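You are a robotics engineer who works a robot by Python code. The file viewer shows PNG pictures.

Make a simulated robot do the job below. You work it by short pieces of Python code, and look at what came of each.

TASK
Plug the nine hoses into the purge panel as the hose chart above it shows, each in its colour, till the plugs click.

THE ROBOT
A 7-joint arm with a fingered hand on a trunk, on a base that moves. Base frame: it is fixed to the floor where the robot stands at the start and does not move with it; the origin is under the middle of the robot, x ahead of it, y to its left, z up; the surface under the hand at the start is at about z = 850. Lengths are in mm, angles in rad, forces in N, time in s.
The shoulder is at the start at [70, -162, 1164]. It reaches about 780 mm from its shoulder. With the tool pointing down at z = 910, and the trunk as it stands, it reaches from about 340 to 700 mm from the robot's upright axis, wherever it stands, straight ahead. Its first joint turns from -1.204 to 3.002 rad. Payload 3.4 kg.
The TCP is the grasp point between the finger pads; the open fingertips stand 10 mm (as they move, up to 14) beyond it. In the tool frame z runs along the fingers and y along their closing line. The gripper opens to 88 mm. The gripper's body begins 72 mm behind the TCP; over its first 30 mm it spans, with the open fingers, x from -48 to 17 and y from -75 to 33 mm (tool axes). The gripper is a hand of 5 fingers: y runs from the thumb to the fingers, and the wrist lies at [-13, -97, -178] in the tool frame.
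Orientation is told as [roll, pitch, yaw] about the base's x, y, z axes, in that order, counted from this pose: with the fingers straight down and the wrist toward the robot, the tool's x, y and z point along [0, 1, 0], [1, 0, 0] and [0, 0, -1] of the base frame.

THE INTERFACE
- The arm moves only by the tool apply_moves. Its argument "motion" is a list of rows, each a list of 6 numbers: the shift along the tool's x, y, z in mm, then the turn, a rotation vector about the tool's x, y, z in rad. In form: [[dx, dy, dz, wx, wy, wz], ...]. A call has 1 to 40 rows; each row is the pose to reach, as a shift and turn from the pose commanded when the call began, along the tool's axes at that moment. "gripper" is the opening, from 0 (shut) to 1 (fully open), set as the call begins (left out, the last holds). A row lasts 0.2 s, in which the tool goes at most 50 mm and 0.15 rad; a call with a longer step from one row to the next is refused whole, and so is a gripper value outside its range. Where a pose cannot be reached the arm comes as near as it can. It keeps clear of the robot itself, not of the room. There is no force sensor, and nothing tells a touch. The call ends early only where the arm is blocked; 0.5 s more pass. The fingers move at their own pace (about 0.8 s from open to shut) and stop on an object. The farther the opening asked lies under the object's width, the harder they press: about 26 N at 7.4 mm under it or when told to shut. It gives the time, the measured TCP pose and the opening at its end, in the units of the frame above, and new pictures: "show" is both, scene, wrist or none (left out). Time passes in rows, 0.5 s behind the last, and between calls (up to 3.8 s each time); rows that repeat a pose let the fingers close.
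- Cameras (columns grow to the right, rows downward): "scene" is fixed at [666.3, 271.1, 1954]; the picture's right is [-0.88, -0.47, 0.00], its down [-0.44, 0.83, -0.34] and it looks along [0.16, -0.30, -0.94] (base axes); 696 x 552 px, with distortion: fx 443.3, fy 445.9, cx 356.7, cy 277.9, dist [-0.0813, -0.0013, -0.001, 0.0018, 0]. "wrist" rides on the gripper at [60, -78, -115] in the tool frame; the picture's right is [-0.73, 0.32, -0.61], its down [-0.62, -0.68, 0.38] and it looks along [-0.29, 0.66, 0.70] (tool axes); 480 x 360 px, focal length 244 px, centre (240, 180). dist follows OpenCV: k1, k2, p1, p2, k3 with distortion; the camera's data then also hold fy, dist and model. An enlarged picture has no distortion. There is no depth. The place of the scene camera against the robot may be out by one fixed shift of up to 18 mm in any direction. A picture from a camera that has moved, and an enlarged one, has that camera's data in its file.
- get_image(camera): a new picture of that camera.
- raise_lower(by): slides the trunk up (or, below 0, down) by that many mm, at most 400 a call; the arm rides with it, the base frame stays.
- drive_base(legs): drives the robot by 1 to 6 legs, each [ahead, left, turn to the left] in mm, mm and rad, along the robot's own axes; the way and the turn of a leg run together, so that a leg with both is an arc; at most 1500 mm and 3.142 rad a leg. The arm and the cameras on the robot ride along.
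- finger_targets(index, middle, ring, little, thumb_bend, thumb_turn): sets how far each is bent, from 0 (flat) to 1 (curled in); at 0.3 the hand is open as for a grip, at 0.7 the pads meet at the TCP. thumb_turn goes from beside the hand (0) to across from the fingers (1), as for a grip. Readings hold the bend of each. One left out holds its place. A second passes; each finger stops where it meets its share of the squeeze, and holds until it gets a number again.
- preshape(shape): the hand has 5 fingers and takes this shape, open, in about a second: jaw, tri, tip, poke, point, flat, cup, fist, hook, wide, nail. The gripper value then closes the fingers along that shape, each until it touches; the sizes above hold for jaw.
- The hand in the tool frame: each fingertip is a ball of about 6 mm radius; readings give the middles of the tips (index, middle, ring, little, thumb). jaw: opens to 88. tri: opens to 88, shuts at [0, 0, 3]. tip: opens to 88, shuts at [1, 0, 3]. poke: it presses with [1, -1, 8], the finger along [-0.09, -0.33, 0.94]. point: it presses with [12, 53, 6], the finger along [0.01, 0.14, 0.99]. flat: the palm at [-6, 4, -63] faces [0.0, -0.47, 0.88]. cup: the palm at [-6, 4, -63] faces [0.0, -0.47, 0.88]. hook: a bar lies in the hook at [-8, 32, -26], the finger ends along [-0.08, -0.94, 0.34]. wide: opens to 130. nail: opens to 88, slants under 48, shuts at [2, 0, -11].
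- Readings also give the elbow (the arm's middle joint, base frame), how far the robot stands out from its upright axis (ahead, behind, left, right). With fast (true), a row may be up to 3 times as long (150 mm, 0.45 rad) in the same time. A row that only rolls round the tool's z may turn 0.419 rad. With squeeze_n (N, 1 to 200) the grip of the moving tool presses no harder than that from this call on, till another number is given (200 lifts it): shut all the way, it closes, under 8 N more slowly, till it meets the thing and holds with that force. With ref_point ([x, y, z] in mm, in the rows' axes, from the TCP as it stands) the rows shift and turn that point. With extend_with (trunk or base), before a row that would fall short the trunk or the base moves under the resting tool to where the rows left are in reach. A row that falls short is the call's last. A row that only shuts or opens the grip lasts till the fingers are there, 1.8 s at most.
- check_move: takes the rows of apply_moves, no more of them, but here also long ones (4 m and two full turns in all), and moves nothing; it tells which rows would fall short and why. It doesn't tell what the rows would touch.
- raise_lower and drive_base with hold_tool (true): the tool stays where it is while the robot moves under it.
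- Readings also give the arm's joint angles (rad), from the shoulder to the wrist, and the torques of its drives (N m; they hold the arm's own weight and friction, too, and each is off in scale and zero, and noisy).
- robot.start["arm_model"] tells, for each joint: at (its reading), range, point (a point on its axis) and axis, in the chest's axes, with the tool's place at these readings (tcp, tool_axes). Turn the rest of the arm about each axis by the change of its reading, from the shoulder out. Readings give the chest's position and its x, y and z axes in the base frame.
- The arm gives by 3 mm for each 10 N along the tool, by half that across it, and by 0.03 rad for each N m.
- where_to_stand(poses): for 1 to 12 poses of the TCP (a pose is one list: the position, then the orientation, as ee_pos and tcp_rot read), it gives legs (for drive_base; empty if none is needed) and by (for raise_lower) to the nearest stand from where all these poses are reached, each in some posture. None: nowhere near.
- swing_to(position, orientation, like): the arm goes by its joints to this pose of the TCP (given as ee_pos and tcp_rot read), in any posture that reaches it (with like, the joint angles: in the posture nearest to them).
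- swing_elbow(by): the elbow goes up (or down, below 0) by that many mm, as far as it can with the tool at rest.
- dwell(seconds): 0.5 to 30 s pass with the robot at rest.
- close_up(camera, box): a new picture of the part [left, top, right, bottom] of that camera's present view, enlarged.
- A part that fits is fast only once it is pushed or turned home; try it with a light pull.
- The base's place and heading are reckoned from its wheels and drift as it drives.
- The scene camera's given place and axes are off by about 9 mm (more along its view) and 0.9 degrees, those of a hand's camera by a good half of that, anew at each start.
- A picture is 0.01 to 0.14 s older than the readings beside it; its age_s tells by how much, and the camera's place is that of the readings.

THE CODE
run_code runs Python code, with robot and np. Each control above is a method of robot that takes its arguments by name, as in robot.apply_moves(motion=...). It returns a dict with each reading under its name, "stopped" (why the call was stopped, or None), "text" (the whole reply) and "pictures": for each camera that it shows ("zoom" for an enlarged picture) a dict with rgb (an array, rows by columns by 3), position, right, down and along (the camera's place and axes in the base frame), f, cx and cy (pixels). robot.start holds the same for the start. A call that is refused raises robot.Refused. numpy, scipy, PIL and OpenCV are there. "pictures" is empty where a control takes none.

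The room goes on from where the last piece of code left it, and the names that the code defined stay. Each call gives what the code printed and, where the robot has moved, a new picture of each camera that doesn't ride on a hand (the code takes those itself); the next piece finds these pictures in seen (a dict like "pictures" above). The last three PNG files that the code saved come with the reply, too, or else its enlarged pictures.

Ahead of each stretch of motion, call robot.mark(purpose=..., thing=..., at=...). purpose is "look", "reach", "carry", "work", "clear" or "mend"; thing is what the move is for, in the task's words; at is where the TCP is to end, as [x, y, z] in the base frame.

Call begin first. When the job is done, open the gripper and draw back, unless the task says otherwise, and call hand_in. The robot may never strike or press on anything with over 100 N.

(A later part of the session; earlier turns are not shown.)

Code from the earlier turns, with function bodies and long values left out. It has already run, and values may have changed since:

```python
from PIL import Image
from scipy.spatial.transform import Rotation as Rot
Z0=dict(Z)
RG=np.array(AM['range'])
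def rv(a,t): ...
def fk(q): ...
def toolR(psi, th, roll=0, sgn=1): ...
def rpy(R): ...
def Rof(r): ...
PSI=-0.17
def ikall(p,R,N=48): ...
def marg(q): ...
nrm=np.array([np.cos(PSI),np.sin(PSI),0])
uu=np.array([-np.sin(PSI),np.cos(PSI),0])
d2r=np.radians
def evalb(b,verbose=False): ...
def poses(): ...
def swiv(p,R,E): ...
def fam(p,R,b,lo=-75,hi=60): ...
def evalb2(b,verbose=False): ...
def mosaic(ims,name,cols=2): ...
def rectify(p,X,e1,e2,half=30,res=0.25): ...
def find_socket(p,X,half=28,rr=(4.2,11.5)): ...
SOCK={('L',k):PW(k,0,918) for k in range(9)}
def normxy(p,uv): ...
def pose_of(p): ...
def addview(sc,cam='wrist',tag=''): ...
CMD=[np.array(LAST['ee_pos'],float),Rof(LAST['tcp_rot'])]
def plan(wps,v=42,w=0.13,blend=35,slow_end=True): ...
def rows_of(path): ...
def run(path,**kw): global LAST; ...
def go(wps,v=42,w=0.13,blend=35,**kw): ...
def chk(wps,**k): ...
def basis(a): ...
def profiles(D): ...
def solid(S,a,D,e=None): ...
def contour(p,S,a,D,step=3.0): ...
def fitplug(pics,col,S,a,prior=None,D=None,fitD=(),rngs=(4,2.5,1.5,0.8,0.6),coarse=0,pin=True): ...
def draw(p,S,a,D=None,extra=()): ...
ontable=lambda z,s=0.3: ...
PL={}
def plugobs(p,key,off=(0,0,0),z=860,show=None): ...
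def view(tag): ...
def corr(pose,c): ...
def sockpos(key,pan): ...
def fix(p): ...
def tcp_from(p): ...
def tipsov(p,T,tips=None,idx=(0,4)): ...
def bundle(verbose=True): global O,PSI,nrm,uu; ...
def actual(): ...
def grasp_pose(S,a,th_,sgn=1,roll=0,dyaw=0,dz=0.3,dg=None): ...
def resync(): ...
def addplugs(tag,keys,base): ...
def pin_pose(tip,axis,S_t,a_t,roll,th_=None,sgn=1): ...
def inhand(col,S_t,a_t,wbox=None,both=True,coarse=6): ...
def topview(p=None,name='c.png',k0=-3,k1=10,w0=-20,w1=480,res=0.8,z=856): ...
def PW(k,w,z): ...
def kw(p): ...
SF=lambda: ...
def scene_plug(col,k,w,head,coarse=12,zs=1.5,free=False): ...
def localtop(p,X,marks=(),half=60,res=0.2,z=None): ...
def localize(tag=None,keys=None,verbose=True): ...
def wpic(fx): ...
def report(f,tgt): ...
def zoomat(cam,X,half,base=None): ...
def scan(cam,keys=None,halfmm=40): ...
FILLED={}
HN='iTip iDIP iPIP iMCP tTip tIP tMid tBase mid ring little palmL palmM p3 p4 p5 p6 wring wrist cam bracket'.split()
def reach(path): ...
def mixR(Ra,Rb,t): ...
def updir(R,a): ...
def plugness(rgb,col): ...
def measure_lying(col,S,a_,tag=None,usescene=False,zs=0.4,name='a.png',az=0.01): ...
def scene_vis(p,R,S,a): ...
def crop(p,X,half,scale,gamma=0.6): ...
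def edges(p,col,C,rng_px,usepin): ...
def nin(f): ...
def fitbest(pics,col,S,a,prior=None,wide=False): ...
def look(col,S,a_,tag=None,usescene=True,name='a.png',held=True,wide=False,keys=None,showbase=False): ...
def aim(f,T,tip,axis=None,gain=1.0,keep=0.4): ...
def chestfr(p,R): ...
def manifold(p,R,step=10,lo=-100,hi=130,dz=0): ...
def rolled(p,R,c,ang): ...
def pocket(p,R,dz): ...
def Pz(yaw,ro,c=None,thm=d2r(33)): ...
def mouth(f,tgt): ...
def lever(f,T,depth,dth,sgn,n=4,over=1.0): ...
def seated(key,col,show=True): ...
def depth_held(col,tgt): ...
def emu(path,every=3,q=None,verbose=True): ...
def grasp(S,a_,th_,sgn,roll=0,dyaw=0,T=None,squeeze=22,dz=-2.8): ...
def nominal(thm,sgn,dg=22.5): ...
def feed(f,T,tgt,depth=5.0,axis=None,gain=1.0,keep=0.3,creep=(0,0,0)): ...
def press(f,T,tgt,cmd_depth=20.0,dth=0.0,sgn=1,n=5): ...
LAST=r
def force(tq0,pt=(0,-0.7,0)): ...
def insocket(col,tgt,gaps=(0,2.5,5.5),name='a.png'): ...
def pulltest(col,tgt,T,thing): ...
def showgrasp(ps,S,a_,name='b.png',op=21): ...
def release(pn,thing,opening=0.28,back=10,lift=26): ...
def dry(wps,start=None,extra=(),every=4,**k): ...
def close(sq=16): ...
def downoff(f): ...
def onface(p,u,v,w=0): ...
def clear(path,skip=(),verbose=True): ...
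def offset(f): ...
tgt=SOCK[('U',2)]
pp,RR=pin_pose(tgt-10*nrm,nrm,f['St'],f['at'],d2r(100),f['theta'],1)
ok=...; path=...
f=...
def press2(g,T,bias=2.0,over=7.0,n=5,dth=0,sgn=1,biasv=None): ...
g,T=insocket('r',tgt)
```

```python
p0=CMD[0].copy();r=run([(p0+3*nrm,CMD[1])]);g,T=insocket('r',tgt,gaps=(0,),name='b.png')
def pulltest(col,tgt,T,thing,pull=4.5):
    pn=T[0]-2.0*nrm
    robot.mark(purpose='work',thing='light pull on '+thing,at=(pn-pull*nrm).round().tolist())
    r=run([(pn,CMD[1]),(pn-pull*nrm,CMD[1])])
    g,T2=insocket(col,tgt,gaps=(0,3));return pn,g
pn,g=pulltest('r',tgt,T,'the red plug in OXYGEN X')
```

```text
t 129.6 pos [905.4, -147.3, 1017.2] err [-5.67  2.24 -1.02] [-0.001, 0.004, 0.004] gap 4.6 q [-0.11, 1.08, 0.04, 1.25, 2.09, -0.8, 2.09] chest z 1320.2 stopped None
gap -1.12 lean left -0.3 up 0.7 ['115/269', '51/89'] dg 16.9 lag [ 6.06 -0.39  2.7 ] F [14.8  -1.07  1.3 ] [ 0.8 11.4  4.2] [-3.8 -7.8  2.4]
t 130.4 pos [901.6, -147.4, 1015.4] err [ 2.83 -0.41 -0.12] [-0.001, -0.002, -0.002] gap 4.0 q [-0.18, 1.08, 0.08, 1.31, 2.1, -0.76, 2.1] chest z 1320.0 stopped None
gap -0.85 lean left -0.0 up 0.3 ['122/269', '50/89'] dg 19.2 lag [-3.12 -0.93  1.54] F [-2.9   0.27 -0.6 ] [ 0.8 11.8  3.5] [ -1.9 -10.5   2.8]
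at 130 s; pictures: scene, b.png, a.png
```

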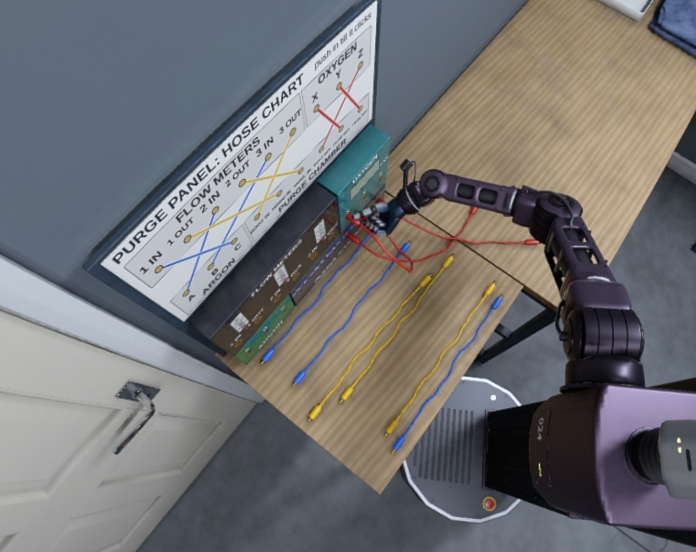

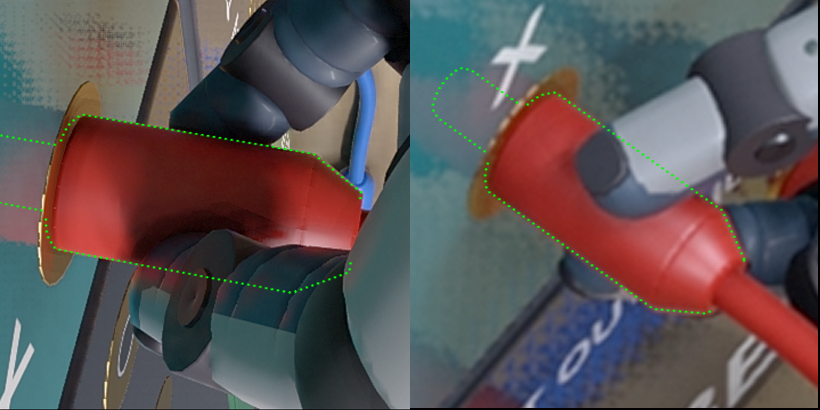

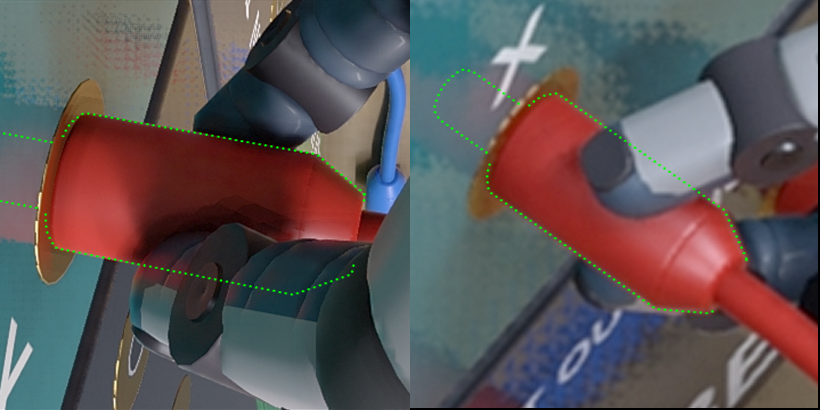

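```python
FILLED[('U',2)]='r'
fs=fitplug([fix(Z0['b'])],'r',PL[('PR',6)][0],PL[('PR',6)][1]) if False else None
release(pn,'red plug in OXYGEN X',0.28,back=14,lift=30)
p=fix(seen['scene']) if False else None
mosaic([seated(k,c) for k,c in FILLED.items()],'b.png');topview(k0=-6,k1=7,w1=520)
```

```text
t 131.6 pos [884.2, -172.4, 1012.1] err [-0.05  2.42 -1.2 ] [-0.0, -0.0, -0.0] gap 23.5 q [-0.28, 1.08, 0.19, 1.28, 2.14, -0.82, 2.02] chest z 1320.5 stopped None
('L', 2) r shoulder gap -0.46 yaw -0.8 ['59/81']
('L', 1) r shoulder gap -0.27 yaw -1.9 ['35/79']
('L', 0) r shoulder gap -1.02 yaw 0.8 ['20/80']
('U', 2) r shoulder gap -0.93 yaw -0.3 ['62/89']
at 132 s; pictures: scene, b.png, c.png
```

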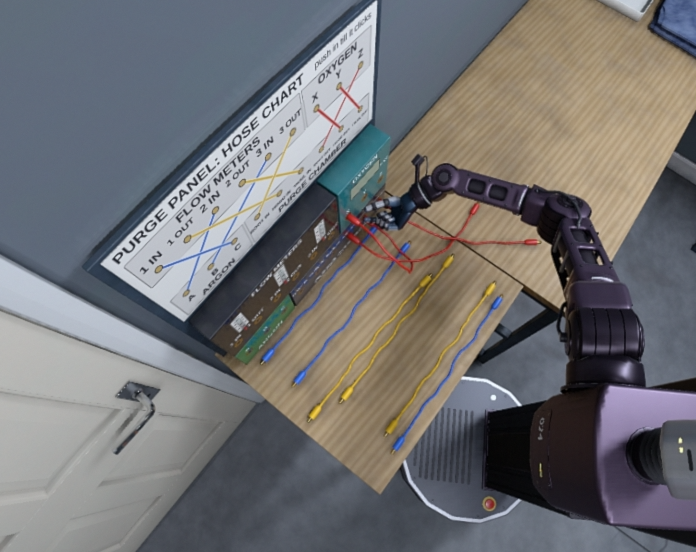

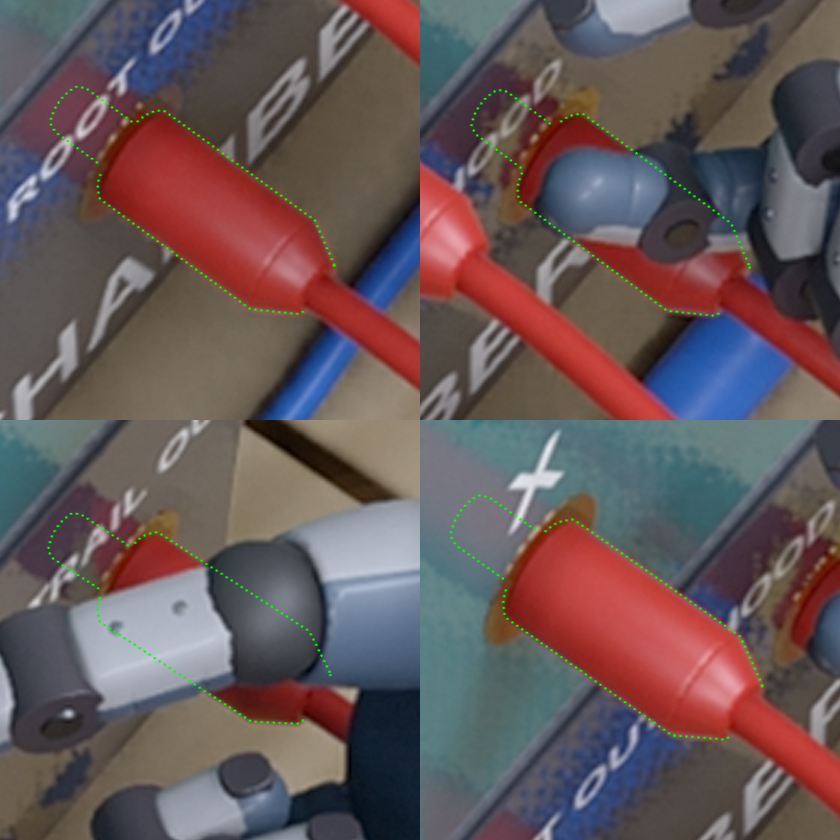

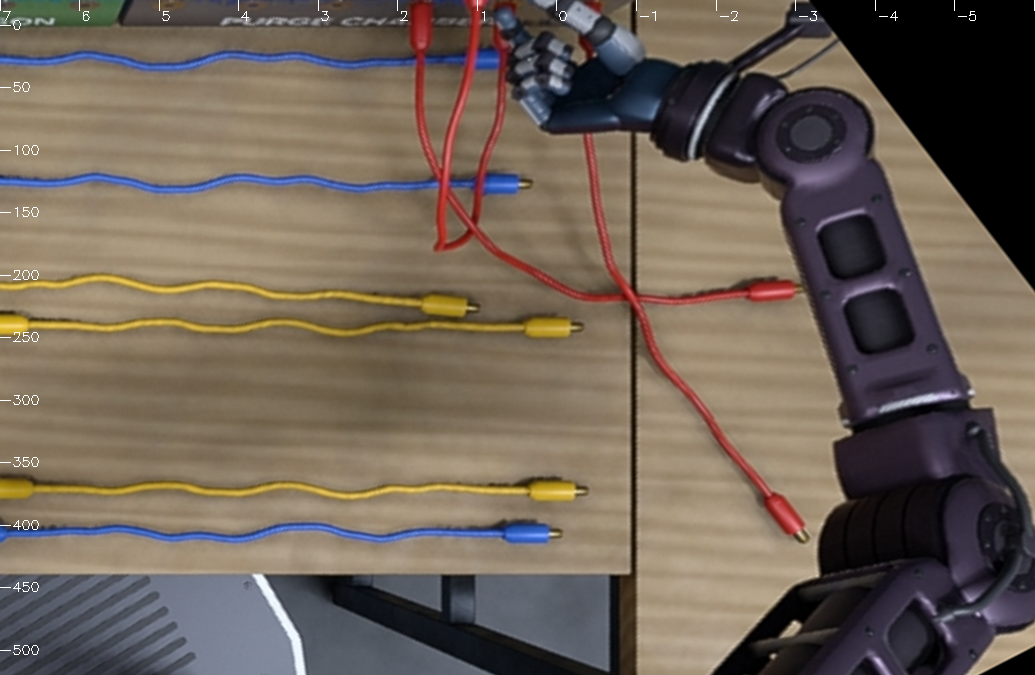

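```python
f7,p7=scene_plug('r',-3.0,402,-143,zs=0.3);f4,p4=scene_plug('r',-2.95,212,-90,zs=0.3)
def flat(a): a=np.array(a)*[1,1,0];return a/np.linalg.norm(a)
S,a_=f7['S'],flat(f7['a']);showgrasp(p7,S,a_)
for thm in(35,42):
    gp,gR=grasp_pose(S,a_,d2r(thm),-1,dz=-1.2);print(thm);manifold(gp,gR,step=20,lo=-90,hi=70)
for ro in(-50,-75):
    nm=nominal(d2r(36),-1,21);pp,RR=pin_pose(SOCK[('U',1)]+10*nrm,nrm,nm['St'],nm['at'],d2r(ro),nm['theta'],-1);print('U1',ro,scene_vis(pp,RR,SOCK[('U',1)]-2*nrm,nrm));clear([(pp,RR)]);manifold(pp,RR,step=20,lo=-70,hi=50)
```

```text
r S [ 470.19 -391.34  856.7 ] kw [ -2.99 403.12] head -142.2 [-0.88 -0.47  0.  ] ['77/77']
r S [ 660.48 -419.72  856.7 ] kw [ -2.91 210.79] head -85.2 [-0.09 -1.   -0.  ] ['63/68']
35
  -79 [-0.14 -0.04  1.35  1.74 -0.51 -1.07  0.03] 0.34 elbow z 1013
  -59 [-0.37  0.04  1.1   1.74 -0.43 -1.2   0.31] 0.21 elbow z 1029
  -39 [-0.57  0.18  0.88  1.74 -0.32 -1.31  0.59] 0.11 elbow z 1059
  -19 [-0.75  0.35  0.68  1.74 -0.18 -1.38  0.88] 0.04 elbow z 1098
    1 [-0.9   0.56  0.5   1.74 -0.03 -1.41  1.17] 0.01 elbow z 1143
   21 [-1.03  0.78  0.33  1.74  0.12 -1.39  1.46] 0.02 elbow z 1188
   41 [-1.12  1.02  0.15  1.74  0.26 -1.34  1.74] 0.03 elbow z 1227
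   61 [-1.14  1.27 -0.08  1.74  0.39 -1.25  2.02] 0.01 elbow z 1256
42
  -81 [-0.12 -0.04  1.3   1.7  -0.68 -1.07  0.08] 0.34 elbow z 1012
  -61 [-0.34  0.06  1.05  1.7  -0.57 -1.24  0.33] 0.18 elbow z 1027
  -41 [-0.54  0.2   0.82  1.7  -0.43 -1.37  0.59] 0.04 elbow z 1054
  -21 [-0.7   0.38  0.62  1.7  -0.26 -1.47  0.85] -0.05 elbow z 1092
   -1 [-0.84  0.59  0.43  1.7  -0.07 -1.51  1.13] -0.10 elbow z 1134
   19 [-0.94  0.82  0.24  1.7   0.12 -1.51  1.41] -0.09 elbow z 1177
   39 [-0.99  1.06  0.03  1.7   0.3  -1.45  1.69] -0.03 elbow z 1215
   59 [-0.91  1.3  -0.3   1.7   0.46 -1.34  1.95] 0.07 elbow z 1243
U1 -50 [20. 11.  2.]
1 rows {'panel': (11.0, 0, 'little'), 'table': (146.2, 0, 'iDIP'), 'plugs': (6.4, 0, 'iPIP', ('U', 2))}
  -65 [ 0.28  0.57  0.35  1.63  0.25 -1.61 -1.84] -0.20 elbow z 1084
  -45 [ 0.2   0.8   0.14  1.63  0.47 -1.52 -1.59] -0.11 elbow z 1119
  -25 [ 0.2   1.03 -0.12  1.63  0.66 -1.37 -1.35] 0.04 elbow z 1169
   -5 [ 0.38  1.25 -0.55  1.63  0.82 -1.19 -1.15] 0.22 elbow z 1228
   15 [ 1.21  1.37 -1.61  1.63  0.95 -0.98 -0.95] 0.43 elbow z 1289
   35 [ 1.99  1.24 -2.63  1.63  1.04 -0.75 -0.76] -0.06 elbow z 1345
U1 -75 [25. 14.  5.]
1 rows {'panel': (11.0, 0, 'little'), 'table': (133.6, 0, 'iPIP'), 'plugs': (-7.8, 0, 'palmM', ('U', 2))}
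  -64 [ 0.31  0.5   0.15  1.57 -0.21 -1.61 -1.88] -0.20 elbow z 1074
  -44 [ 0.3   0.73 -0.11  1.57  0.04 -1.64 -1.62] -0.22 elbow z 1108
  -24 [ 0.4   0.95 -0.45  1.57  0.28 -1.59 -1.35] -0.18 elbow z 1156
   -4 [ 0.69  1.12 -0.96  1.57  0.5  -1.49 -1.11] -0.08 elbow z 1212
   16 [ 1.23  1.18 -1.73  1.57  0.69 -1.34 -0.89] 0.07 elbow z 1269
   36 [ 1.69  1.06 -2.41  1.57  0.86 -1.16 -0.69] 0.16 elbow z 1320
at 132 s; pictures: b.png
```

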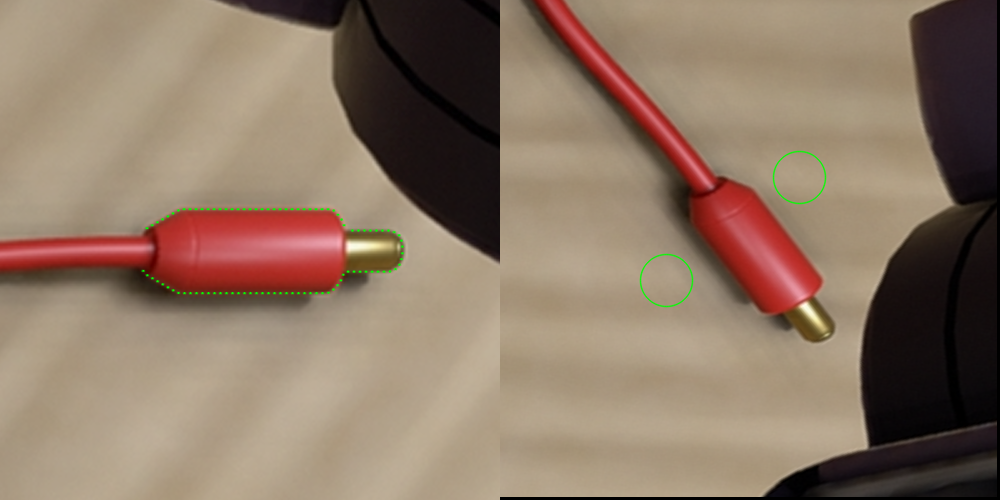

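```python
THM=d2r(40);gp,gR=grasp_pose(S,a_,THM,-1,dz=-1.2)
wps=[(CMD[0]-60*nrm-45*uu+[0,0,8],mixR(CMD[1],gR,0.12)),(gp+[90,35,115],mixR(CMD[1],gR,0.7)),(gp+[0,0,50],gR),(gp+[0,0,22],gR)]
tgt=SOCK[('U',1)];nm=nominal(d2r(34),-1,21)
pp,RR=pin_pose(tgt-14*nrm,nrm,nm['St'],nm['at'],d2r(-48),nm['theta'],-1)
car=[(gp+[0,0,32],gR),(PW(-3.4,300,905),toolR(PSI+d2r(-90),d2r(39),0,-1)),(PW(-2.6,150,965),toolR(PSI+d2r(-35),d2r(37),d2r(-25),-1)),(PW(-0.4,85,1030),toolR(PSI+d2r(-4),d2r(35),d2r(-48),-1)),(pp-8*nrm,RR),(pp,RR)]
path,ok=dry(wps,blend=28,extra=[(gp,gR)])
full=plan(wps+[(gp,gR)]+car+[(pp+36*nrm,RR)],v=75,w=0.23,blend=25);print(len(full));reach(full);emu(full,3);clear(full[-16:])
```

```text
22 rows {'panel': (32.7, 0, 'tTip'), 'table': (33.6, 21, 'iDIP'), 'plugs': (26.9, 0, 'iTip', ('U', 2))}
would fall short: row 11, 12, 13, 14, 15, 16, 17, 18, 19, 20, 21, 22 (row 11: joint 1, 6 at its end (1 is at the shoulder); short by 25.0 mm and 0.122 rad; another posture of the arm reaches the last pose; with extend_with the robot looks for a place from which the rows are in reach)
  row 4 [-0.77  1.19  0.58  1.34  2.07 -1.1   1.87] err 0.0 swivel 2
  row 8 [-1.06  1.19  0.83  1.4   1.78 -1.34  1.7 ] err 0.0 swivel 6
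  row 12 [-1.15  1.11  0.93  1.57  1.38 -1.41  1.55] err 27.2 swivel 5
  row 16 [-1.15  0.98  0.82  1.78  0.89 -1.41  1.44] err 50.2 swivel 8
  row 20 [-1.15  0.9   0.47  1.87  0.32 -1.41  1.47] err 35.7 swivel 22
  row 22 [-1.15  1.12  0.14  1.79  0.35 -1.41  1.76] err 7.3 swivel 45
27
would fall short: row 6, 7, 8, 9, 10, 11, 12, 13, 14, 17 (row 6: joint 1, 6 at its end (1 is at the shoulder); short by 10.0 mm and 0.052 rad; another posture of the arm reaches the last pose; with extend_with the robot looks for a place from which the rows are in reach)
  row 3 [-0.86  1.2   0.65  1.35  2.01 -1.17  1.82] err 0.0 swivel 4
  row 6 [-1.15  1.15  0.91  1.5   1.55 -1.41  1.61] err 7.9 swivel 6
  row 9 [-1.15  0.98  0.83  1.77  0.91 -1.41  1.44] err 50.4 swivel 8
  row 12 [-1.15  1.13  0.13  1.78  0.36 -1.41  1.77] err 3.9 swivel 45
  row 15 [-1.15  0.7   0.52  1.82 -0.1  -1.08  1.03] err 0.0 swivel 18
  row 18 [-1.15  0.7   0.71  1.7   0.19 -0.53  0.22] err 0.0 swivel 11
  row 21 [-1.15  1.01  0.8   1.54  1.11 -0.57 -0.99] err 0.0 swivel 10
  row 24 [-1.15  1.37  0.81  1.78  0.97 -0.95 -1.06] err 0.0 swivel 11
  row 27 [-1.15  1.95  0.49  1.54  1.18 -0.69 -0.82] err 0.0 swivel 37
16 rows {'panel': (-3.0, 15, 'little'), 'table': (31.6, 0, 'iDIP'), 'plugs': (3.3, 15, 'iMCP', ('U', 2))}
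at 132 s; pictures: scene
```

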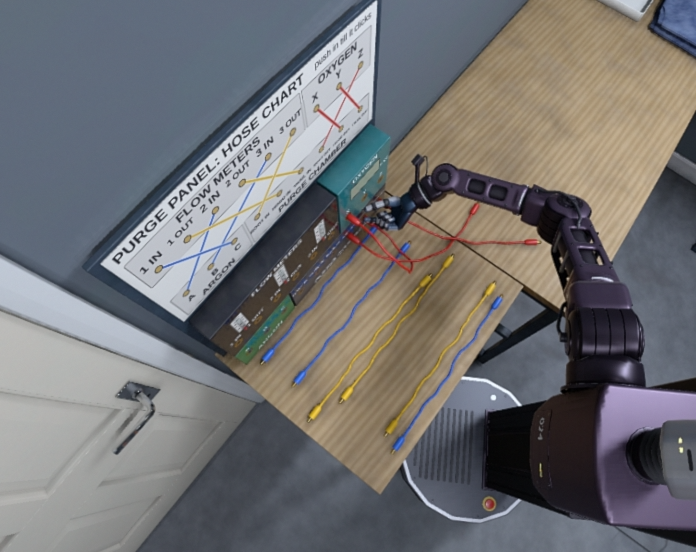

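```python
for nm_,w1 in dict(a=(PW(0.3,170,985),toolR(PSI+d2r(-100),d2r(5),0,-1)),b=(PW(0.5,200,960),toolR(PSI+d2r(-120),d2r(15),d2r(15),-1)),c=(PW(-0.5,230,950),toolR(PSI+d2r(-130),d2r(20),d2r(20),-1))).items():
    wps=[(CMD[0]-45*nrm-25*uu+[0,0,8],mixR(CMD[1],w1[1],0.2)),w1,(gp+[0,0,45],gR),(gp+[0,0,22],gR)]
    print(nm_);path,ok=dry(wps,blend=28,extra=[(gp,gR)],every=5)
print(robot.where_to_stand(poses=[np.r_[gp,rpy(gR)].tolist(),np.r_[pp,rpy(RR)].tolist()])['text'])
```

```text
a
30 rows {'panel': (26.2, 0, 'tTip'), 'table': (33.6, 29, 'iDIP'), 'plugs': (21.4, 0, 'iTip', ('U', 2))}
would fall short: row 26, 27, 28, 29, 30 (row 26: joint 1, 6 at its end (1 is at the shoulder); short by 15.0 mm and 0.052 rad; another posture of the arm reaches the last pose; with extend_with the robot looks for a place from which the rows are in reach)
  row 5 [-0.57  1.2   0.41  1.37  2.   -0.95  1.71] err 0.0 swivel -1
  row 10 [-0.79  1.27  0.57  1.52  1.67 -0.97  1.49] err 0.0 swivel 3
  row 15 [-0.95  1.23  0.71  1.78  1.18 -1.02  1.36] err 0.0 swivel 3
  row 20 [-1.02  1.13  0.68  2.04  0.64 -1.06  1.19] err 0.0 swivel 3
  row 25 [-1.12  0.91  0.58  2.11  0.29 -1.4   1.26] err 0.0 swivel 9
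  row 30 [-1.15  1.12  0.14  1.79  0.35 -1.41  1.76] err 7.3 swivel 45
b
30 rows {'panel': (25.9, 0, 'tTip'), 'table': (33.6, 29, 'iDIP'), 'plugs': (21.5, 0, 'iTip', ('U', 2))}
would fall short: row 22, 23 (row 22: joint 1, 6 at its end (1 is at the shoulder); short by 22.0 mm and 0.07 rad; another posture of the arm reaches the last pose; with extend_with the robot looks for a place from which the rows are in reach)
  row 5 [-0.7   1.27  0.45  1.46  1.92 -0.89  1.95] err 0.0 swivel 4
  row 10 [-0.94  1.33  0.64  1.7   1.4  -1.01  2.01] err 0.0 swivel 8
  row 15 [-1.01  1.39  0.57  1.97  0.86 -1.23  2.08] err 0.0 swivel 13
  row 20 [-1.07  1.77  0.12  2.16  0.43 -1.41  2.42] err 0.0 swivel 44
  row 25 [-1.13  1.85 -0.24  2.13  0.46 -1.35  2.54] err 0.0 swivel 74
  row 30 [-1.12  1.46 -0.24  1.79  0.53 -1.25  2.13] err 0.0 swivel 72
c
28 rows {'panel': (25.9, 0, 'tTip'), 'table': (33.6, 27, 'iDIP'), 'plugs': (21.6, 0, 'iTip', ('U', 2))}
would fall short: row 17, 18, 19, 20, 21, 22, 23, 24, 25, 26, 27, 28, 29 (row 17: joint 1, 6 at its end (1 is at the shoulder); short by 6.0 mm and 0.07 rad; another posture of the arm reaches the last pose; with extend_with the robot looks for a place from which the rows are in reach)
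  row 5 [-0.73  1.3   0.47  1.47  1.9  -0.91  2.04] err 0.0 swivel 6
  row 10 [-0.96  1.33  0.67  1.7   1.36 -1.13  2.1 ] err 0.0 swivel 7
  row 15 [-1.07  1.37  0.6   1.96  0.84 -1.36  2.16] err 0.0 swivel 14
  row 20 [-1.15  1.95 -0.06  2.11  0.54 -1.41  2.72] err 0.2 swivel 65
  row 25 [-1.14  1.76 -0.32  2.    0.53 -1.28  2.49] err 0.0 swivel 82
  row 28 [-1.14  1.45 -0.21  1.79  0.53 -1.26  2.12] err 0.0 swivel 71
legs: []
by: 0.0
at 132 s; pictures: scene
```

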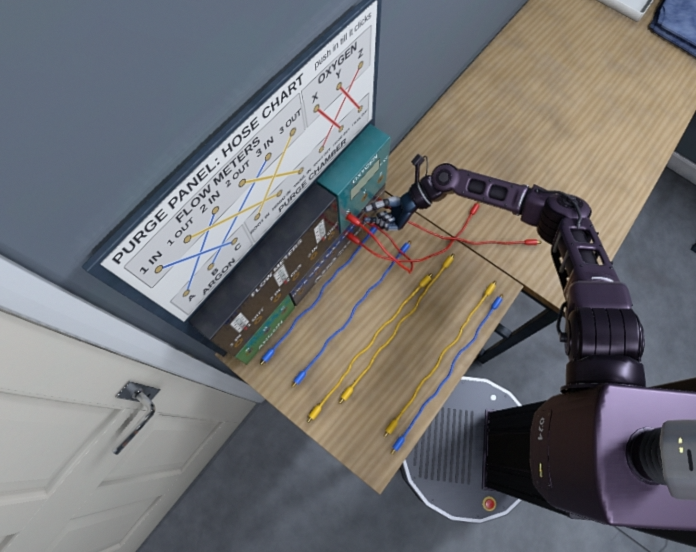

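```python
def q_at(p,R,sw):
    pp_,RR_=chestfr(p,R);q,E,d=ikall(pp_,RR_,72);s=swiv(pp_,RR_,E);m=np.where((q[:,5]<0)&(q[:,1]<1.7)&(q[:,1]>-0.4)&(np.abs(q[:,2])<2.5))[0];return q[m[np.abs(s[m]-sw).argmin()]]
def jpath(q0,q1,n=20):
    Cx=np.array(LAST['chest axes']).T;c=np.array(LAST['chest position']);o=[];el=[]
    for s in np.arange(1,n+1)/n:
        x,Rx,P,A=fk(q0+(q1-q0)*s);o.append((Cx@x+c,Cx@Rx));el.append(Cx@P[3]+c)
    return o,np.array(el)
hov=gp+[0,0,40];qh=q_at(hov,gR,-65);print(qh,marg(qh))
jp,el=jpath(np.array(LAST['joint angles']),qh);clear(jp)
for p,R in jp[1::3]:print(kw(p),round(p[2]))
print(el[-1])
sv=list(CMD);CMD[0],CMD[1]=hov,gR
full=plan([(gp,gR)]+car+[(pp+30*nrm,RR)],blend=25);emu(full,3,q=qh);CMD[0],CMD[1]=sv
```

```text
[-0.31  0.03  1.15  1.86 -0.51 -1.31  0.17] 0.10728669267183544
20 rows {'panel': (33.4, 0, 'tTip'), 'table': (31.0, 15, 'iDIP'), 'plugs': (2.0, 1, 'tTip', ('U', 2))}
[ 1.7  52.31] 996
[ 1.64 74.43] 965
[ 1.17 94.38] 932
[  0.31 123.13] 901
[ -0.83 175.86] 879
[ -1.98 263.72] 875
[ -2.78 384.43] 898
[ 345.73  -68.99 1023.46]
  row 3 [-0.38  0.06  1.09  1.84 -0.44 -1.25  0.19] err 0.0 swivel -59
  row 6 [-0.57  0.14  1.02  1.83 -0.16 -1.01  0.04] err 0.0 swivel -43
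  row 9 [-0.79  0.3   0.95  1.73  0.17 -0.69 -0.12] err 0.0 swivel -23
  row 12 [-0.97  0.56  0.83  1.7   0.42 -0.6  -0.29] err 0.0 swivel -7
  row 15 [-1.08  0.82  0.8   1.63  0.79 -0.58 -0.65] err 0.0 swivel 3
  row 18 [-1.1   1.04  0.81  1.54  1.15 -0.66 -1.12] err 0.0 swivel 6
  row 21 [-1.1   1.23  0.79  1.73  0.98 -0.88 -1.07] err 0.0 swivel 7
  row 24 [-1.1   1.57  0.67  1.79  0.97 -0.94 -0.92] err 0.0 swivel 18
  row 27 [-1.11  1.95  0.44  1.57  1.16 -0.68 -0.79] err 0.0 swivel 38
at 132 s; pictures: none, as the robot has not moved
```

```python
robot.mark(purpose='reach',thing='free plug of the outer red hose',at=gp.round().tolist())
w1=(PW(-0.4,190,975),toolR(PSI+d2r(-105),d2r(12),0,-1))
path,ok=dry([(CMD[0]-45*nrm-25*uu+[0,0,8],mixR(CMD[1],w1[1],0.2)),w1],blend=28,w=0.145,v=47,every=20)
if ok:
    r=run(path);print(LAST['elbow'])
    qh=q_at(*w1,-58);el=jpath(qh,qh,1)[1][0];print(qh,el)
    r=robot.swing_elbow(by=float(el[2]-LAST['elbow'][2]));LAST=r;print(r['joint angles'],r['elbow'],r['clock'],r['stopped'])
    path,ok=dry([(gp+[0,0,48],gR),(gp+[0,0,22],gR)],blend=22,extra=[(gp,gR)])
    if ok:
        r=run(path);f,T,fx=measure_lying('r',S,a_,'w21',usescene=True,zs=2)
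```

```text
20 rows {'panel': (26.8, 0, 'tTip'), 'table': (125.3, 0, 'iPIP'), 'plugs': (21.8, 0, 'iTip', ('U', 2))}
every row is in reach
  row 20 [-1.06  1.03  0.66  2.08  0.41 -1.15  1.12] err 0.0 swivel 4
t 136.8 pos [708.8, -264.5, 974.9] err [ 0.26  1.27 -0.1 ] [-0.004, -0.004, 0.002] gap 23.6 q [-0.94, 0.94, 0.64, 2.09, 0.4, -1.21, 1.0] chest z 1319.9 stopped None
[391.0, -291.4, 1201.2]
[-0.3   0.37  0.84  2.08  0.2  -1.49  0.14] [ 395.87 -152.32 1045.93]
[-0.506, 0.548, 0.728, 2.087, 0.297, -1.408, 0.429] [374.8, -208.6, 1085.8] 137.9 None
9 rows {'panel': (161.1, 0, 'iMCP'), 'table': (33.6, 8, 'iDIP'), 'plugs': (143.6, 0, 'iDIP', ('L', 0))}
would fall short: row 5, 6, 7, 8, 9 (row 5: joint 1, 6 at its end (1 is at the shoulder); short by 23.0 mm and 0.07 rad; another posture of the arm reaches the last pose; with extend_with the robot looks for a place from which the rows are in reach)
  row 4 [-1.11  0.89  0.58  2.07  0.25 -1.41  1.23] err 0.0 swivel 9
  row 8 [-1.15  1.    0.3   1.82  0.29 -1.41  1.6 ] err 23.7 swivel 34
  row 9 [-1.15  1.11  0.15  1.78  0.35 -1.41  1.75] err 5.4 swivel 44
at 138 s; pictures: scene
```

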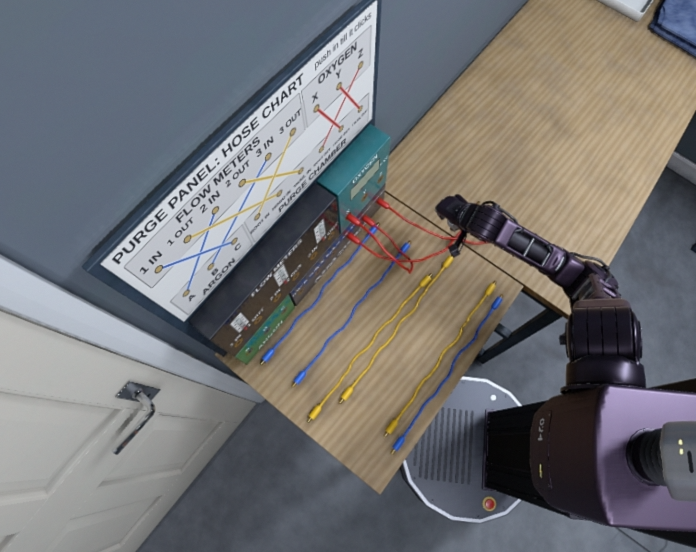

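```python
names=['toolR','rpy','mixR','updir','flat','grasp_pose','nominal','pin_pose','plan','run','go','dry','reach','clear','emu','manifold','q_at','jpath','scene_vis','scene_plug','showgrasp','measure_lying','close','look','offset','report','mouth','aim','feed','lever','press2','insocket','force','pulltest','release','seated','topview','PW','kw','crop','zoomat']
im=topview(k0=-7,k1=10,w1=520,res=1.0,p=fix(robot.close_up(camera='scene',box=[180,130,640,520])['pictures']['zoom']))
Image.fromarray(np.asarray(robot.get_image(camera='scene')['pictures']['scene']['rgb']).astype(np.uint8)).save('s.png')
```

```text
at 138 s; pictures: c.png, s.png
```

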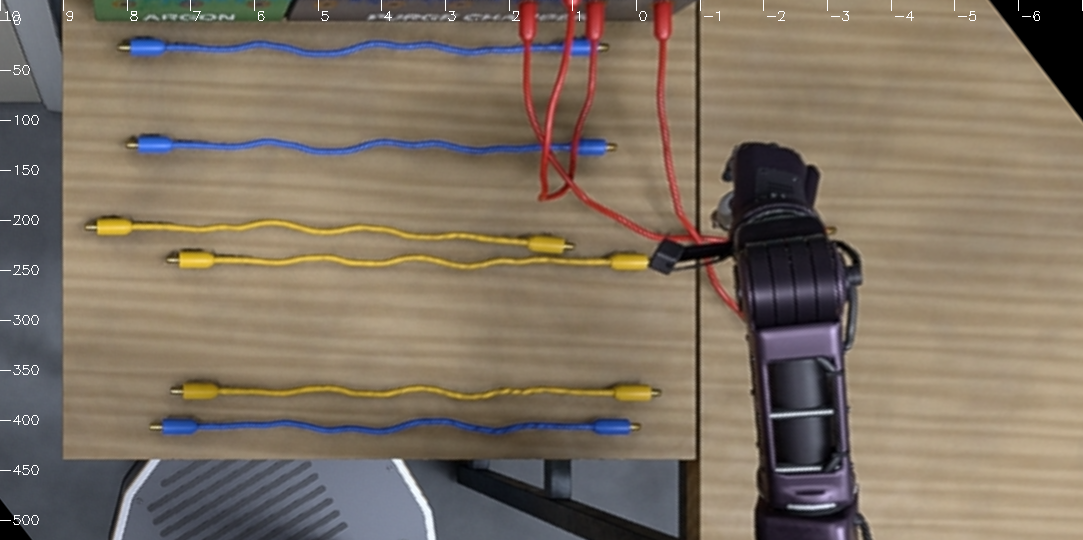

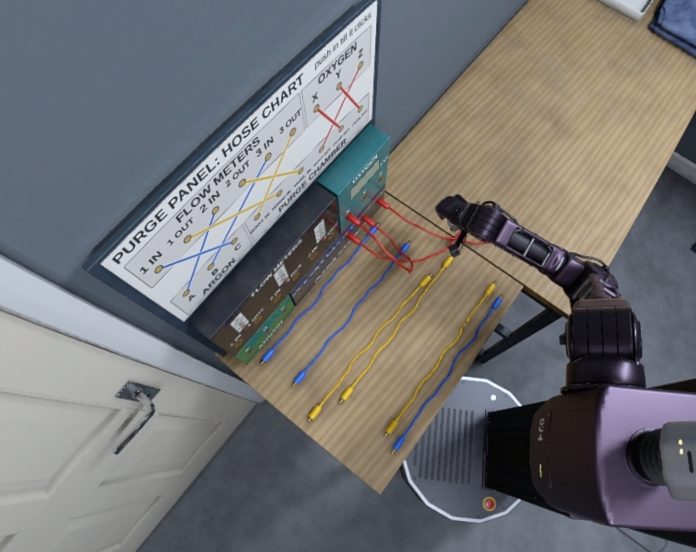

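```python
print(S,a_,kw(CMD[0]),RG.T)
for th_,ro in((40,0),(35,0),(40,10),(40,-10)):
    gp,gR=grasp_pose(S,a_,d2r(th_),-1,d2r(ro),dz=-1.2)
    print('theta',th_,'roll',ro);manifold(gp,gR,step=15,lo=-110,hi=30);clear([(gp,gR)])
print(robot.start.keys())
print(HN)
```

```text
[ 470.19 -391.34  856.7 ] [-0.88 -0.47  0.  ] [ -0.4 190. ] [[-1.15 -0.4  -2.57  0.03 -2.86 -1.41 -3.  ]
 [ 2.97  2.57  2.57  2.51  2.86  1.41  3.  ]]
theta 40 roll 0
  -96 [ 0.06 -0.06  1.52  1.7  -0.68 -0.94 -0.13] 0.34 elbow z 1011
  -81 [-0.12 -0.03  1.32  1.7  -0.63 -1.07  0.06] 0.35 elbow z 1012
  -66 [-0.29  0.03  1.13  1.7  -0.56 -1.19  0.26] 0.23 elbow z 1022
  -51 [-0.44  0.12  0.95  1.7  -0.47 -1.29  0.45] 0.12 elbow z 1039
  -36 [-0.59  0.24  0.79  1.7  -0.36 -1.37  0.65] 0.04 elbow z 1064
  -21 [-0.71  0.37  0.64  1.7  -0.24 -1.44  0.85] -0.02 elbow z 1093
   -6 [-0.82  0.53  0.5   1.7  -0.11 -1.47  1.06] -0.06 elbow z 1125
    9 [-0.91  0.69  0.36  1.7   0.03 -1.48  1.27] -0.07 elbow z 1158
   24 [-0.98  0.87  0.22  1.7   0.16 -1.46  1.49] -0.05 elbow z 1190
1 rows {'panel': (313.2, 0, 'wrist'), 'table': (11.6, 0, 'iDIP'), 'plugs': (270.5, 0, 'cam', ('L', 0))}
theta 35 roll 0
 -110 [ 0.24 -0.04  1.75  1.74 -0.56 -0.85 -0.42] 0.36 elbow z 1019
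  -95 [ 0.05 -0.06  1.55  1.74 -0.55 -0.96 -0.19] 0.35 elbow z 1011
  -80 [-0.13 -0.03  1.36  1.74 -0.51 -1.07  0.03] 0.35 elbow z 1013
  -65 [-0.3   0.02  1.17  1.74 -0.45 -1.17  0.24] 0.25 elbow z 1023
  -50 [-0.47  0.11  0.99  1.74 -0.38 -1.25  0.45] 0.16 elbow z 1042
  -35 [-0.61  0.22  0.83  1.74 -0.28 -1.32  0.66] 0.09 elbow z 1067
  -20 [-0.74  0.35  0.68  1.74 -0.18 -1.37  0.87] 0.04 elbow z 1097
   -5 [-0.86  0.5   0.54  1.74 -0.07 -1.4   1.09] 0.02 elbow z 1131
   10 [-0.96  0.67  0.41  1.74  0.05 -1.4   1.3 ] 0.01 elbow z 1165
   25 [-1.05  0.84  0.29  1.74  0.16 -1.38  1.52] 0.04 elbow z 1197
1 rows {'panel': (323.7, 0, 'wrist'), 'table': (12.6, 0, 'iDIP'), 'plugs': (275.4, 0, 'cam', ('L', 0))}
theta 40 roll 10
 -105 [ 0.17 -0.13  1.66  1.7  -0.79 -0.65 -0.08] 0.27 elbow z 1015
  -90 [-0.01 -0.13  1.45  1.7  -0.8  -0.8   0.15] 0.27 elbow z 1011
  -75 [-0.19 -0.09  1.24  1.7  -0.77 -0.95  0.34] 0.32 elbow z 1014
  -60 [-0.35 -0.01  1.04  1.7  -0.71 -1.09  0.52] 0.32 elbow z 1026
  -45 [-0.5   0.09  0.86  1.7  -0.63 -1.22  0.71] 0.19 elbow z 1044
  -30 [-0.63  0.22  0.69  1.7  -0.53 -1.34  0.89] 0.08 elbow z 1068
  -15 [-0.74  0.37  0.54  1.7  -0.41 -1.43  1.08] -0.02 elbow z 1096
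   -0 [-0.83  0.54  0.39  1.7  -0.27 -1.5   1.28] -0.09 elbow z 1126
   15 [-0.9   0.71  0.24  1.7  -0.13 -1.54  1.49] -0.13 elbow z 1156
   30 [-0.94  0.89  0.08  1.7   0.03 -1.55  1.7 ] -0.14 elbow z 1184
1 rows {'panel': (327.0, 0, 'cam'), 'table': (7.6, 0, 'tIP'), 'plugs': (275.3, 0, 'cam', ('L', 0))}
theta 40 roll -10
 -102 [ 0.14  0.03  1.59  1.66 -0.66 -1.07 -0.35] 0.34 elbow z 1016
  -87 [-0.04  0.04  1.4   1.66 -0.57 -1.19 -0.16] 0.22 elbow z 1013
  -72 [-0.21  0.08  1.22  1.66 -0.48 -1.3   0.03] 0.12 elbow z 1020
  -57 [-0.37  0.16  1.05  1.66 -0.36 -1.38  0.22] 0.03 elbow z 1035
  -42 [-0.52  0.26  0.89  1.66 -0.23 -1.44  0.42] -0.03 elbow z 1058
  -27 [-0.66  0.38  0.74  1.66 -0.09 -1.47  0.63] -0.06 elbow z 1087
  -12 [-0.78  0.52  0.6   1.66  0.05 -1.48  0.83] -0.07 elbow z 1120
    3 [-0.89  0.68  0.47  1.66  0.19 -1.46  1.04] -0.04 elbow z 1155
   18 [-0.99  0.84  0.34  1.66  0.32 -1.4   1.24] 0.01 elbow z 1189
1 rows {'panel': (297.1, 0, 'wrist'), 'table': (7.1, 0, 'iDIP'), 'plugs': (265.4, 0, 'cam', ('L', 0))}
dict_keys(['stopped', 'text', 'clock', 'ee_pos', 'tcp_rot', 'finger_gap', 'shape', 'bend', 'fingertips', 'joint angles', 'joint torques', 'elbow', 'trunk travel left (down, up)', 'robot x, y, heading', 'stands out', 'chest position', 'chest axes', 'pictures', 'arm_model'])
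['iTip', 'iDIP', 'iPIP', 'iMCP', 'tTip', 'tIP', 'tMid', 'tBase', 'mid', 'ring', 'little', 'palmL', 'palmM', 'p3', 'p4', 'p5', 'p6', 'wring', 'wrist', 'cam', 'bracket']
at 138 s; pictures: none, as the robot has not moved
```

```python
gp,gR=grasp_pose(S,a_,d2r(41),-1,d2r(0),dz=-1.2)
hov=gp+[0,0,35]
for sw in(-55,-65,-75):
    ql=q_at(hov,gR,sw);pa,el=jpath(np.array(LAST['joint angles']),ql,12)
    print(sw,ql);clear(pa)
    print(np.array([np.r_[kw(p),p[2],e] for (p,R),e in zip(pa,el)]).round(1))
print(LAST['chest position'],LAST['stands out'] if 'stands out' in LAST else '')
print(car if 'car' in globals() else None)
```

```text
-55 [-0.41  0.1   1.03  1.83 -0.47 -1.36  0.31]
12 rows {'panel': (156.4, 0, 'iMCP'), 'table': (46.4, 11, 'iDIP'), 'plugs': (140.4, 0, 'iTip', ('L', 0))}
[[  -0.6  197.7  970.3  369.6 -198.9 1082. ]
 [  -0.9  205.6  964.7  365.  -190.5 1076.2]
 [  -1.2  215.7  958.5  360.5 -181.9 1070.7]
 [  -1.5  228.   951.9  356.2 -172.9 1065.4]
 [  -1.7  242.2  944.9  352.  -163.7 1060.5]
 [  -2.   258.2  937.6  347.9 -154.3 1055.8]
 [  -2.2  276.   930.1  344.  -144.6 1051.5]
 [  -2.3  295.3  922.4  340.2 -134.7 1047.5]
 [  -2.5  316.   914.8  336.6 -124.6 1043.8]
 [  -2.6  337.9  907.3  333.1 -114.3 1040.5]
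 [  -2.7  360.7  900.1  329.7 -103.8 1037.6]
 [  -2.8  384.4  893.1  326.5  -93.1 1034.9]]
-65 [-0.3   0.04  1.14  1.83 -0.53 -1.29  0.18]
12 rows {'panel': (154.4, 0, 'iMCP'), 'table': (46.4, 11, 'iDIP'), 'plugs': (139.6, 0, 'iTip', ('L', 0))}
[[  -0.7  194.7  973.4  370.8 -197.3 1080.5]
 [  -1.   200.5  970.3  367.6 -187.1 1073.2]
 [  -1.3  209.1  966.1  364.6 -176.5 1066.2]
 [  -1.6  220.4  960.9  361.8 -165.6 1059.7]
 [  -1.8  234.3  954.6  359.4 -154.3 1053.5]
 [  -2.1  250.6  947.4  357.1 -142.7 1047.7]
 [  -2.3  269.1  939.4  355.1 -130.7 1042.3]
 [  -2.5  289.4  930.8  353.3 -118.5 1037.5]
 [  -2.6  311.4  921.6  351.7 -106.  1033.1]
 [  -2.7  334.7  912.2  350.3  -93.3 1029.1]
 [  -2.8  359.2  902.6  349.1  -80.3 1025.8]
 [  -2.8  384.4  893.1  348.1  -67.1 1022.9]]
-75 [-0.18 -0.01  1.26  1.83 -0.59 -1.21  0.04]
12 rows {'panel': (152.0, 0, 'iMCP'), 'table': (46.4, 11, 'iDIP'), 'plugs': (138.8, 0, 'iTip', ('L', 0))}
[[  -0.7  191.4  977.   372.4 -195.8 1079.1]
 [  -1.   194.6  977.   370.8 -184.1 1070.4]
 [  -1.4  201.6  975.3  369.7 -171.8 1062.3]
 [  -1.7  212.1  971.8  368.9 -159.1 1054.6]
 [  -2.   225.9  966.4  368.5 -145.9 1047.4]
 [  -2.2  242.7  959.4  368.4 -132.3 1040.8]
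 [  -2.4  262.   950.8  368.7 -118.2 1034.7]
 [  -2.6  283.6  940.9  369.3 -103.9 1029.4]
 [  -2.7  307.   929.8  370.1  -89.2 1024.6]
 [  -2.8  331.9  918.   371.1  -74.2 1020.6]
 [  -2.8  357.8  905.6  372.4  -59.  1017.3]
 [  -2.8  384.4  893.1  373.8  -43.5 1014.8]]
[287.8, 120.5, 1320.5] [302.0, 261.0, 261.0, 549.0]
[(array([ 491.06, -381.22,  890.11]), array([[ 0.68,  0.47, -0.57],
       [ 0.36, -0.88, -0.3 ],
       [-0.64,  0.  , -0.77]])), (array([ 567.26, -434.89,  905.  ]), array([[ 0.13,  0.99, -0.11],
       [ 0.77, -0.17, -0.62],
       [-0.63,  0.  , -0.78]])), (array([ 723.79, -410.6 ,  965.  ]), array([[-0.75,  0.64,  0.19],
       [ 0.38,  0.64, -0.66],
       [-0.55, -0.42, -0.72]])), (array([ 811.96, -283.88, 1030.  ]), array([[-0.9 ,  0.16,  0.41],
       [-0.22,  0.65, -0.73],
       [-0.38, -0.74, -0.55]])), (array([ 855.43, -198.39, 1014.88]), array([[-0.89,  0.12,  0.44],
       [-0.27,  0.66, -0.7 ],
       [-0.37, -0.74, -0.55]])), (array([ 863.31, -199.77, 1014.88]), array([[-0.89,  0.12,  0.44],
       [-0.27,  0.66, -0.7 ],
       [-0.37, -0.74, -0.55]]))]
at 138 s; pictures: none, as the robot has not moved
```

```python
gp,gR=grasp_pose(S,a_,d2r(40),-1,d2r(2),dz=-1.2)
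hov=gp+[0,0,30]
ql=q_at(hov,gR,-60);print(ql)
robot.mark(purpose='reach',thing='free plug of the red hose from TRAIL OUT',at=gp.round().tolist())
r=robot.swing_to(position=hov.tolist(),orientation=rpy(gR).tolist(),like=ql.tolist());LAST=r
CMD[0],CMD[1]=hov.copy(),gR.copy()
print(r['text'])
print(np.array(r['ee_pos'])-hov,Rot.from_matrix(Rof(r['tcp_rot'])@gR.T).as_rotvec())
f,T,fx=measure_lying('r',S,a_,usescene=True,zs=2)
```

```text
[-0.37  0.05  1.07  1.82 -0.51 -1.29  0.3 ]
clock: 139.7
ee_pos: [491.5, -380.7, 888.6]
tcp_rot: [-0.692, -0.031, -1.082]
finger_gap: 23.6
shape: tip
bend: [0.58, 0.93, 0.95, 0.96, 0.6, 1.0]
fingertips: [[0.0, 18.3, 3.6], [-7.3, -3.4, -39.5], [-20.9, -4.7, -47.2], [-30.5, -7.3, -51.8], [-0.7, -18.9, 3.1]]
joint angles: [-0.363, 0.038, 1.087, 1.834, -0.513, -1.283, 0.279]
joint torques: [-1.24, 6.55, 1.65, 5.88, -0.64, 0.16, 0.08]
elbow: [333.9, -74.1, 1026.5]
trunk travel left (down, up): [-807.0, 133.0]
robot x, y, heading: [283.5, 116.6, 0.357]
stands out: [261.0, 261.0, 261.0, 578.0]
chest position: [287.3, 120.3, 1318.8]
chest axes: [[0.9354, 0.3536, 0.0008], [-0.3536, 0.9354, 0.0017], [-0.0002, -0.0019, 1.0]]
[0.48 0.44 0.47] [ 0.01 -0.    0.  ]
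sockets 0 d [ 0.28 -0.17 -0.5   0.09  0.33 -0.06] rms 0.00 T-CMD [-0.13 -0.18 -0.42] [0.007, -0.003, 0.003]
lying S [ 470.34 -390.05  858.06] moved [0.15 1.29 1.36] a [-0.881, -0.474, -0.004] ['198/202', '17/77'] [0.23 0.31 0.18 0.   0.  ]
at 140 s; pictures: scene, a.png
```

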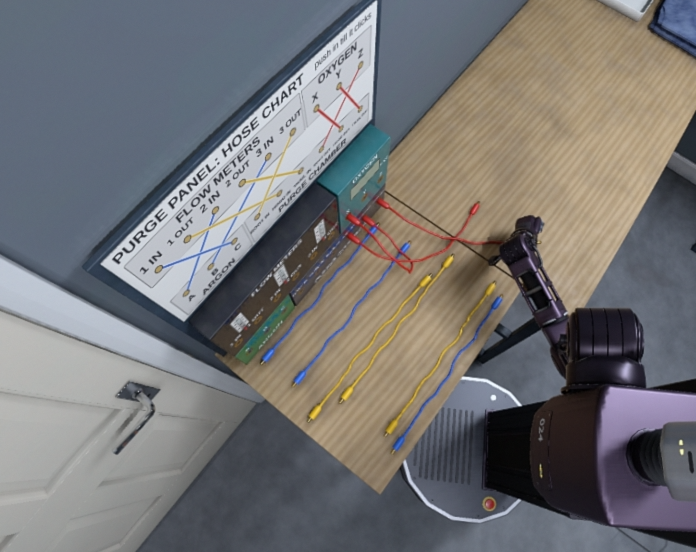

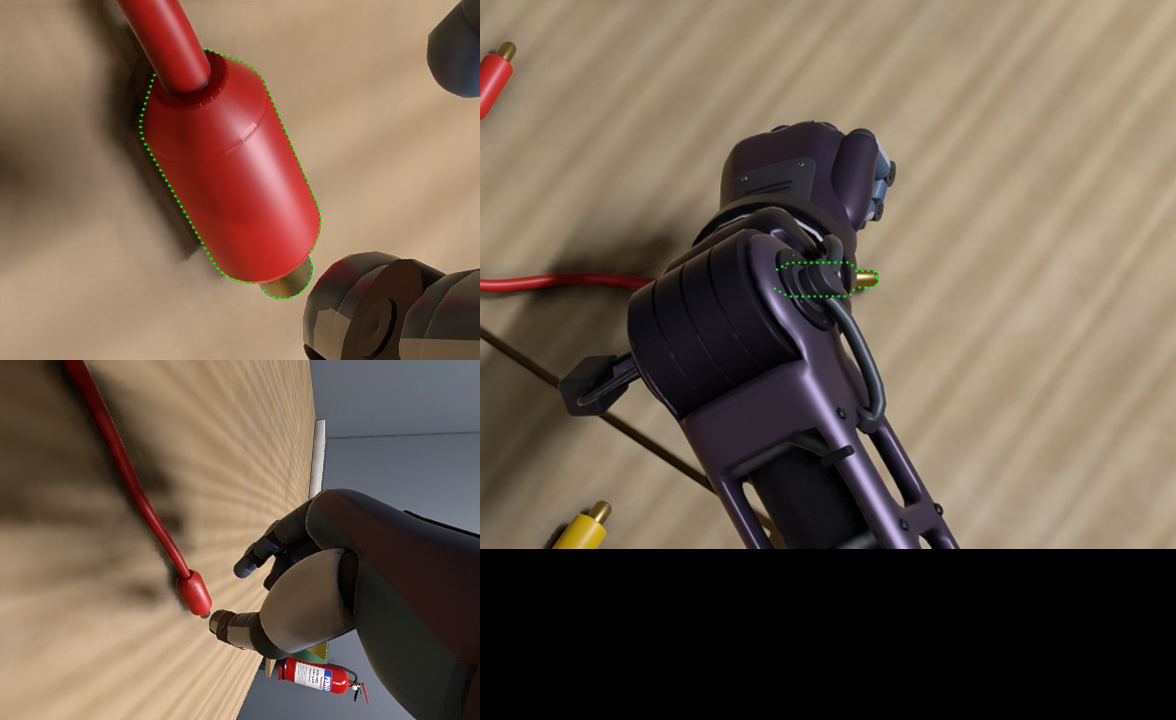

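```python
S=np.array([470.3,-390.3,857.7]);a_=flat(f['a'])
gp,gR=grasp_pose(S,a_,d2r(40),-1,d2r(2),dz=-1.2)
path=plan([(gp,gR)],v=14)
if reach(path):
    run(path)
    close(16)
    f,T,fx=look('r',S,a_,usescene=False,showbase=True);print('offset',offset(f))
```

```text
every row is in reach
t 140.9 pos [492.4, -379.3, 860.0] err [1.34 0.64 0.87] [0.005, -0.002, -0.005] gap 23.6 q [-0.34, 0.03, 1.07, 1.74, -0.56, -1.2, 0.34] chest z 1318.9 stopped None
t 142.4 pos [492.0, -379.4, 859.6] err [0.94 0.54 0.47] [0.005, -0.003, -0.005] gap 10.3 q [-0.35, 0.03, 1.07, 1.74, -0.56, -1.2, 0.34] chest z 1318.8 stopped None
[0.4, 10.6, 3.7] [0.7, -12.2, 1.2]
sockets 0 d [ 0.26 -0.54 -0.08  0.6   0.31 -0.06] rms 0.00 T-CMD [-0.24  0.85 -0.01] [0.005, -0.004, -0.003]
S [ 470.85 -388.37  857.05] ['110/226'] R 7.90 | tool a [-0.76 -0.    0.65] theta 40.5 dg 20.8 tips beyond axis 0.5 gap 10.3 sd [0.53 0.77 0.42 1.65 0.93]
offset 1.158625529060764
at 142 s; pictures: scene, a.png
```

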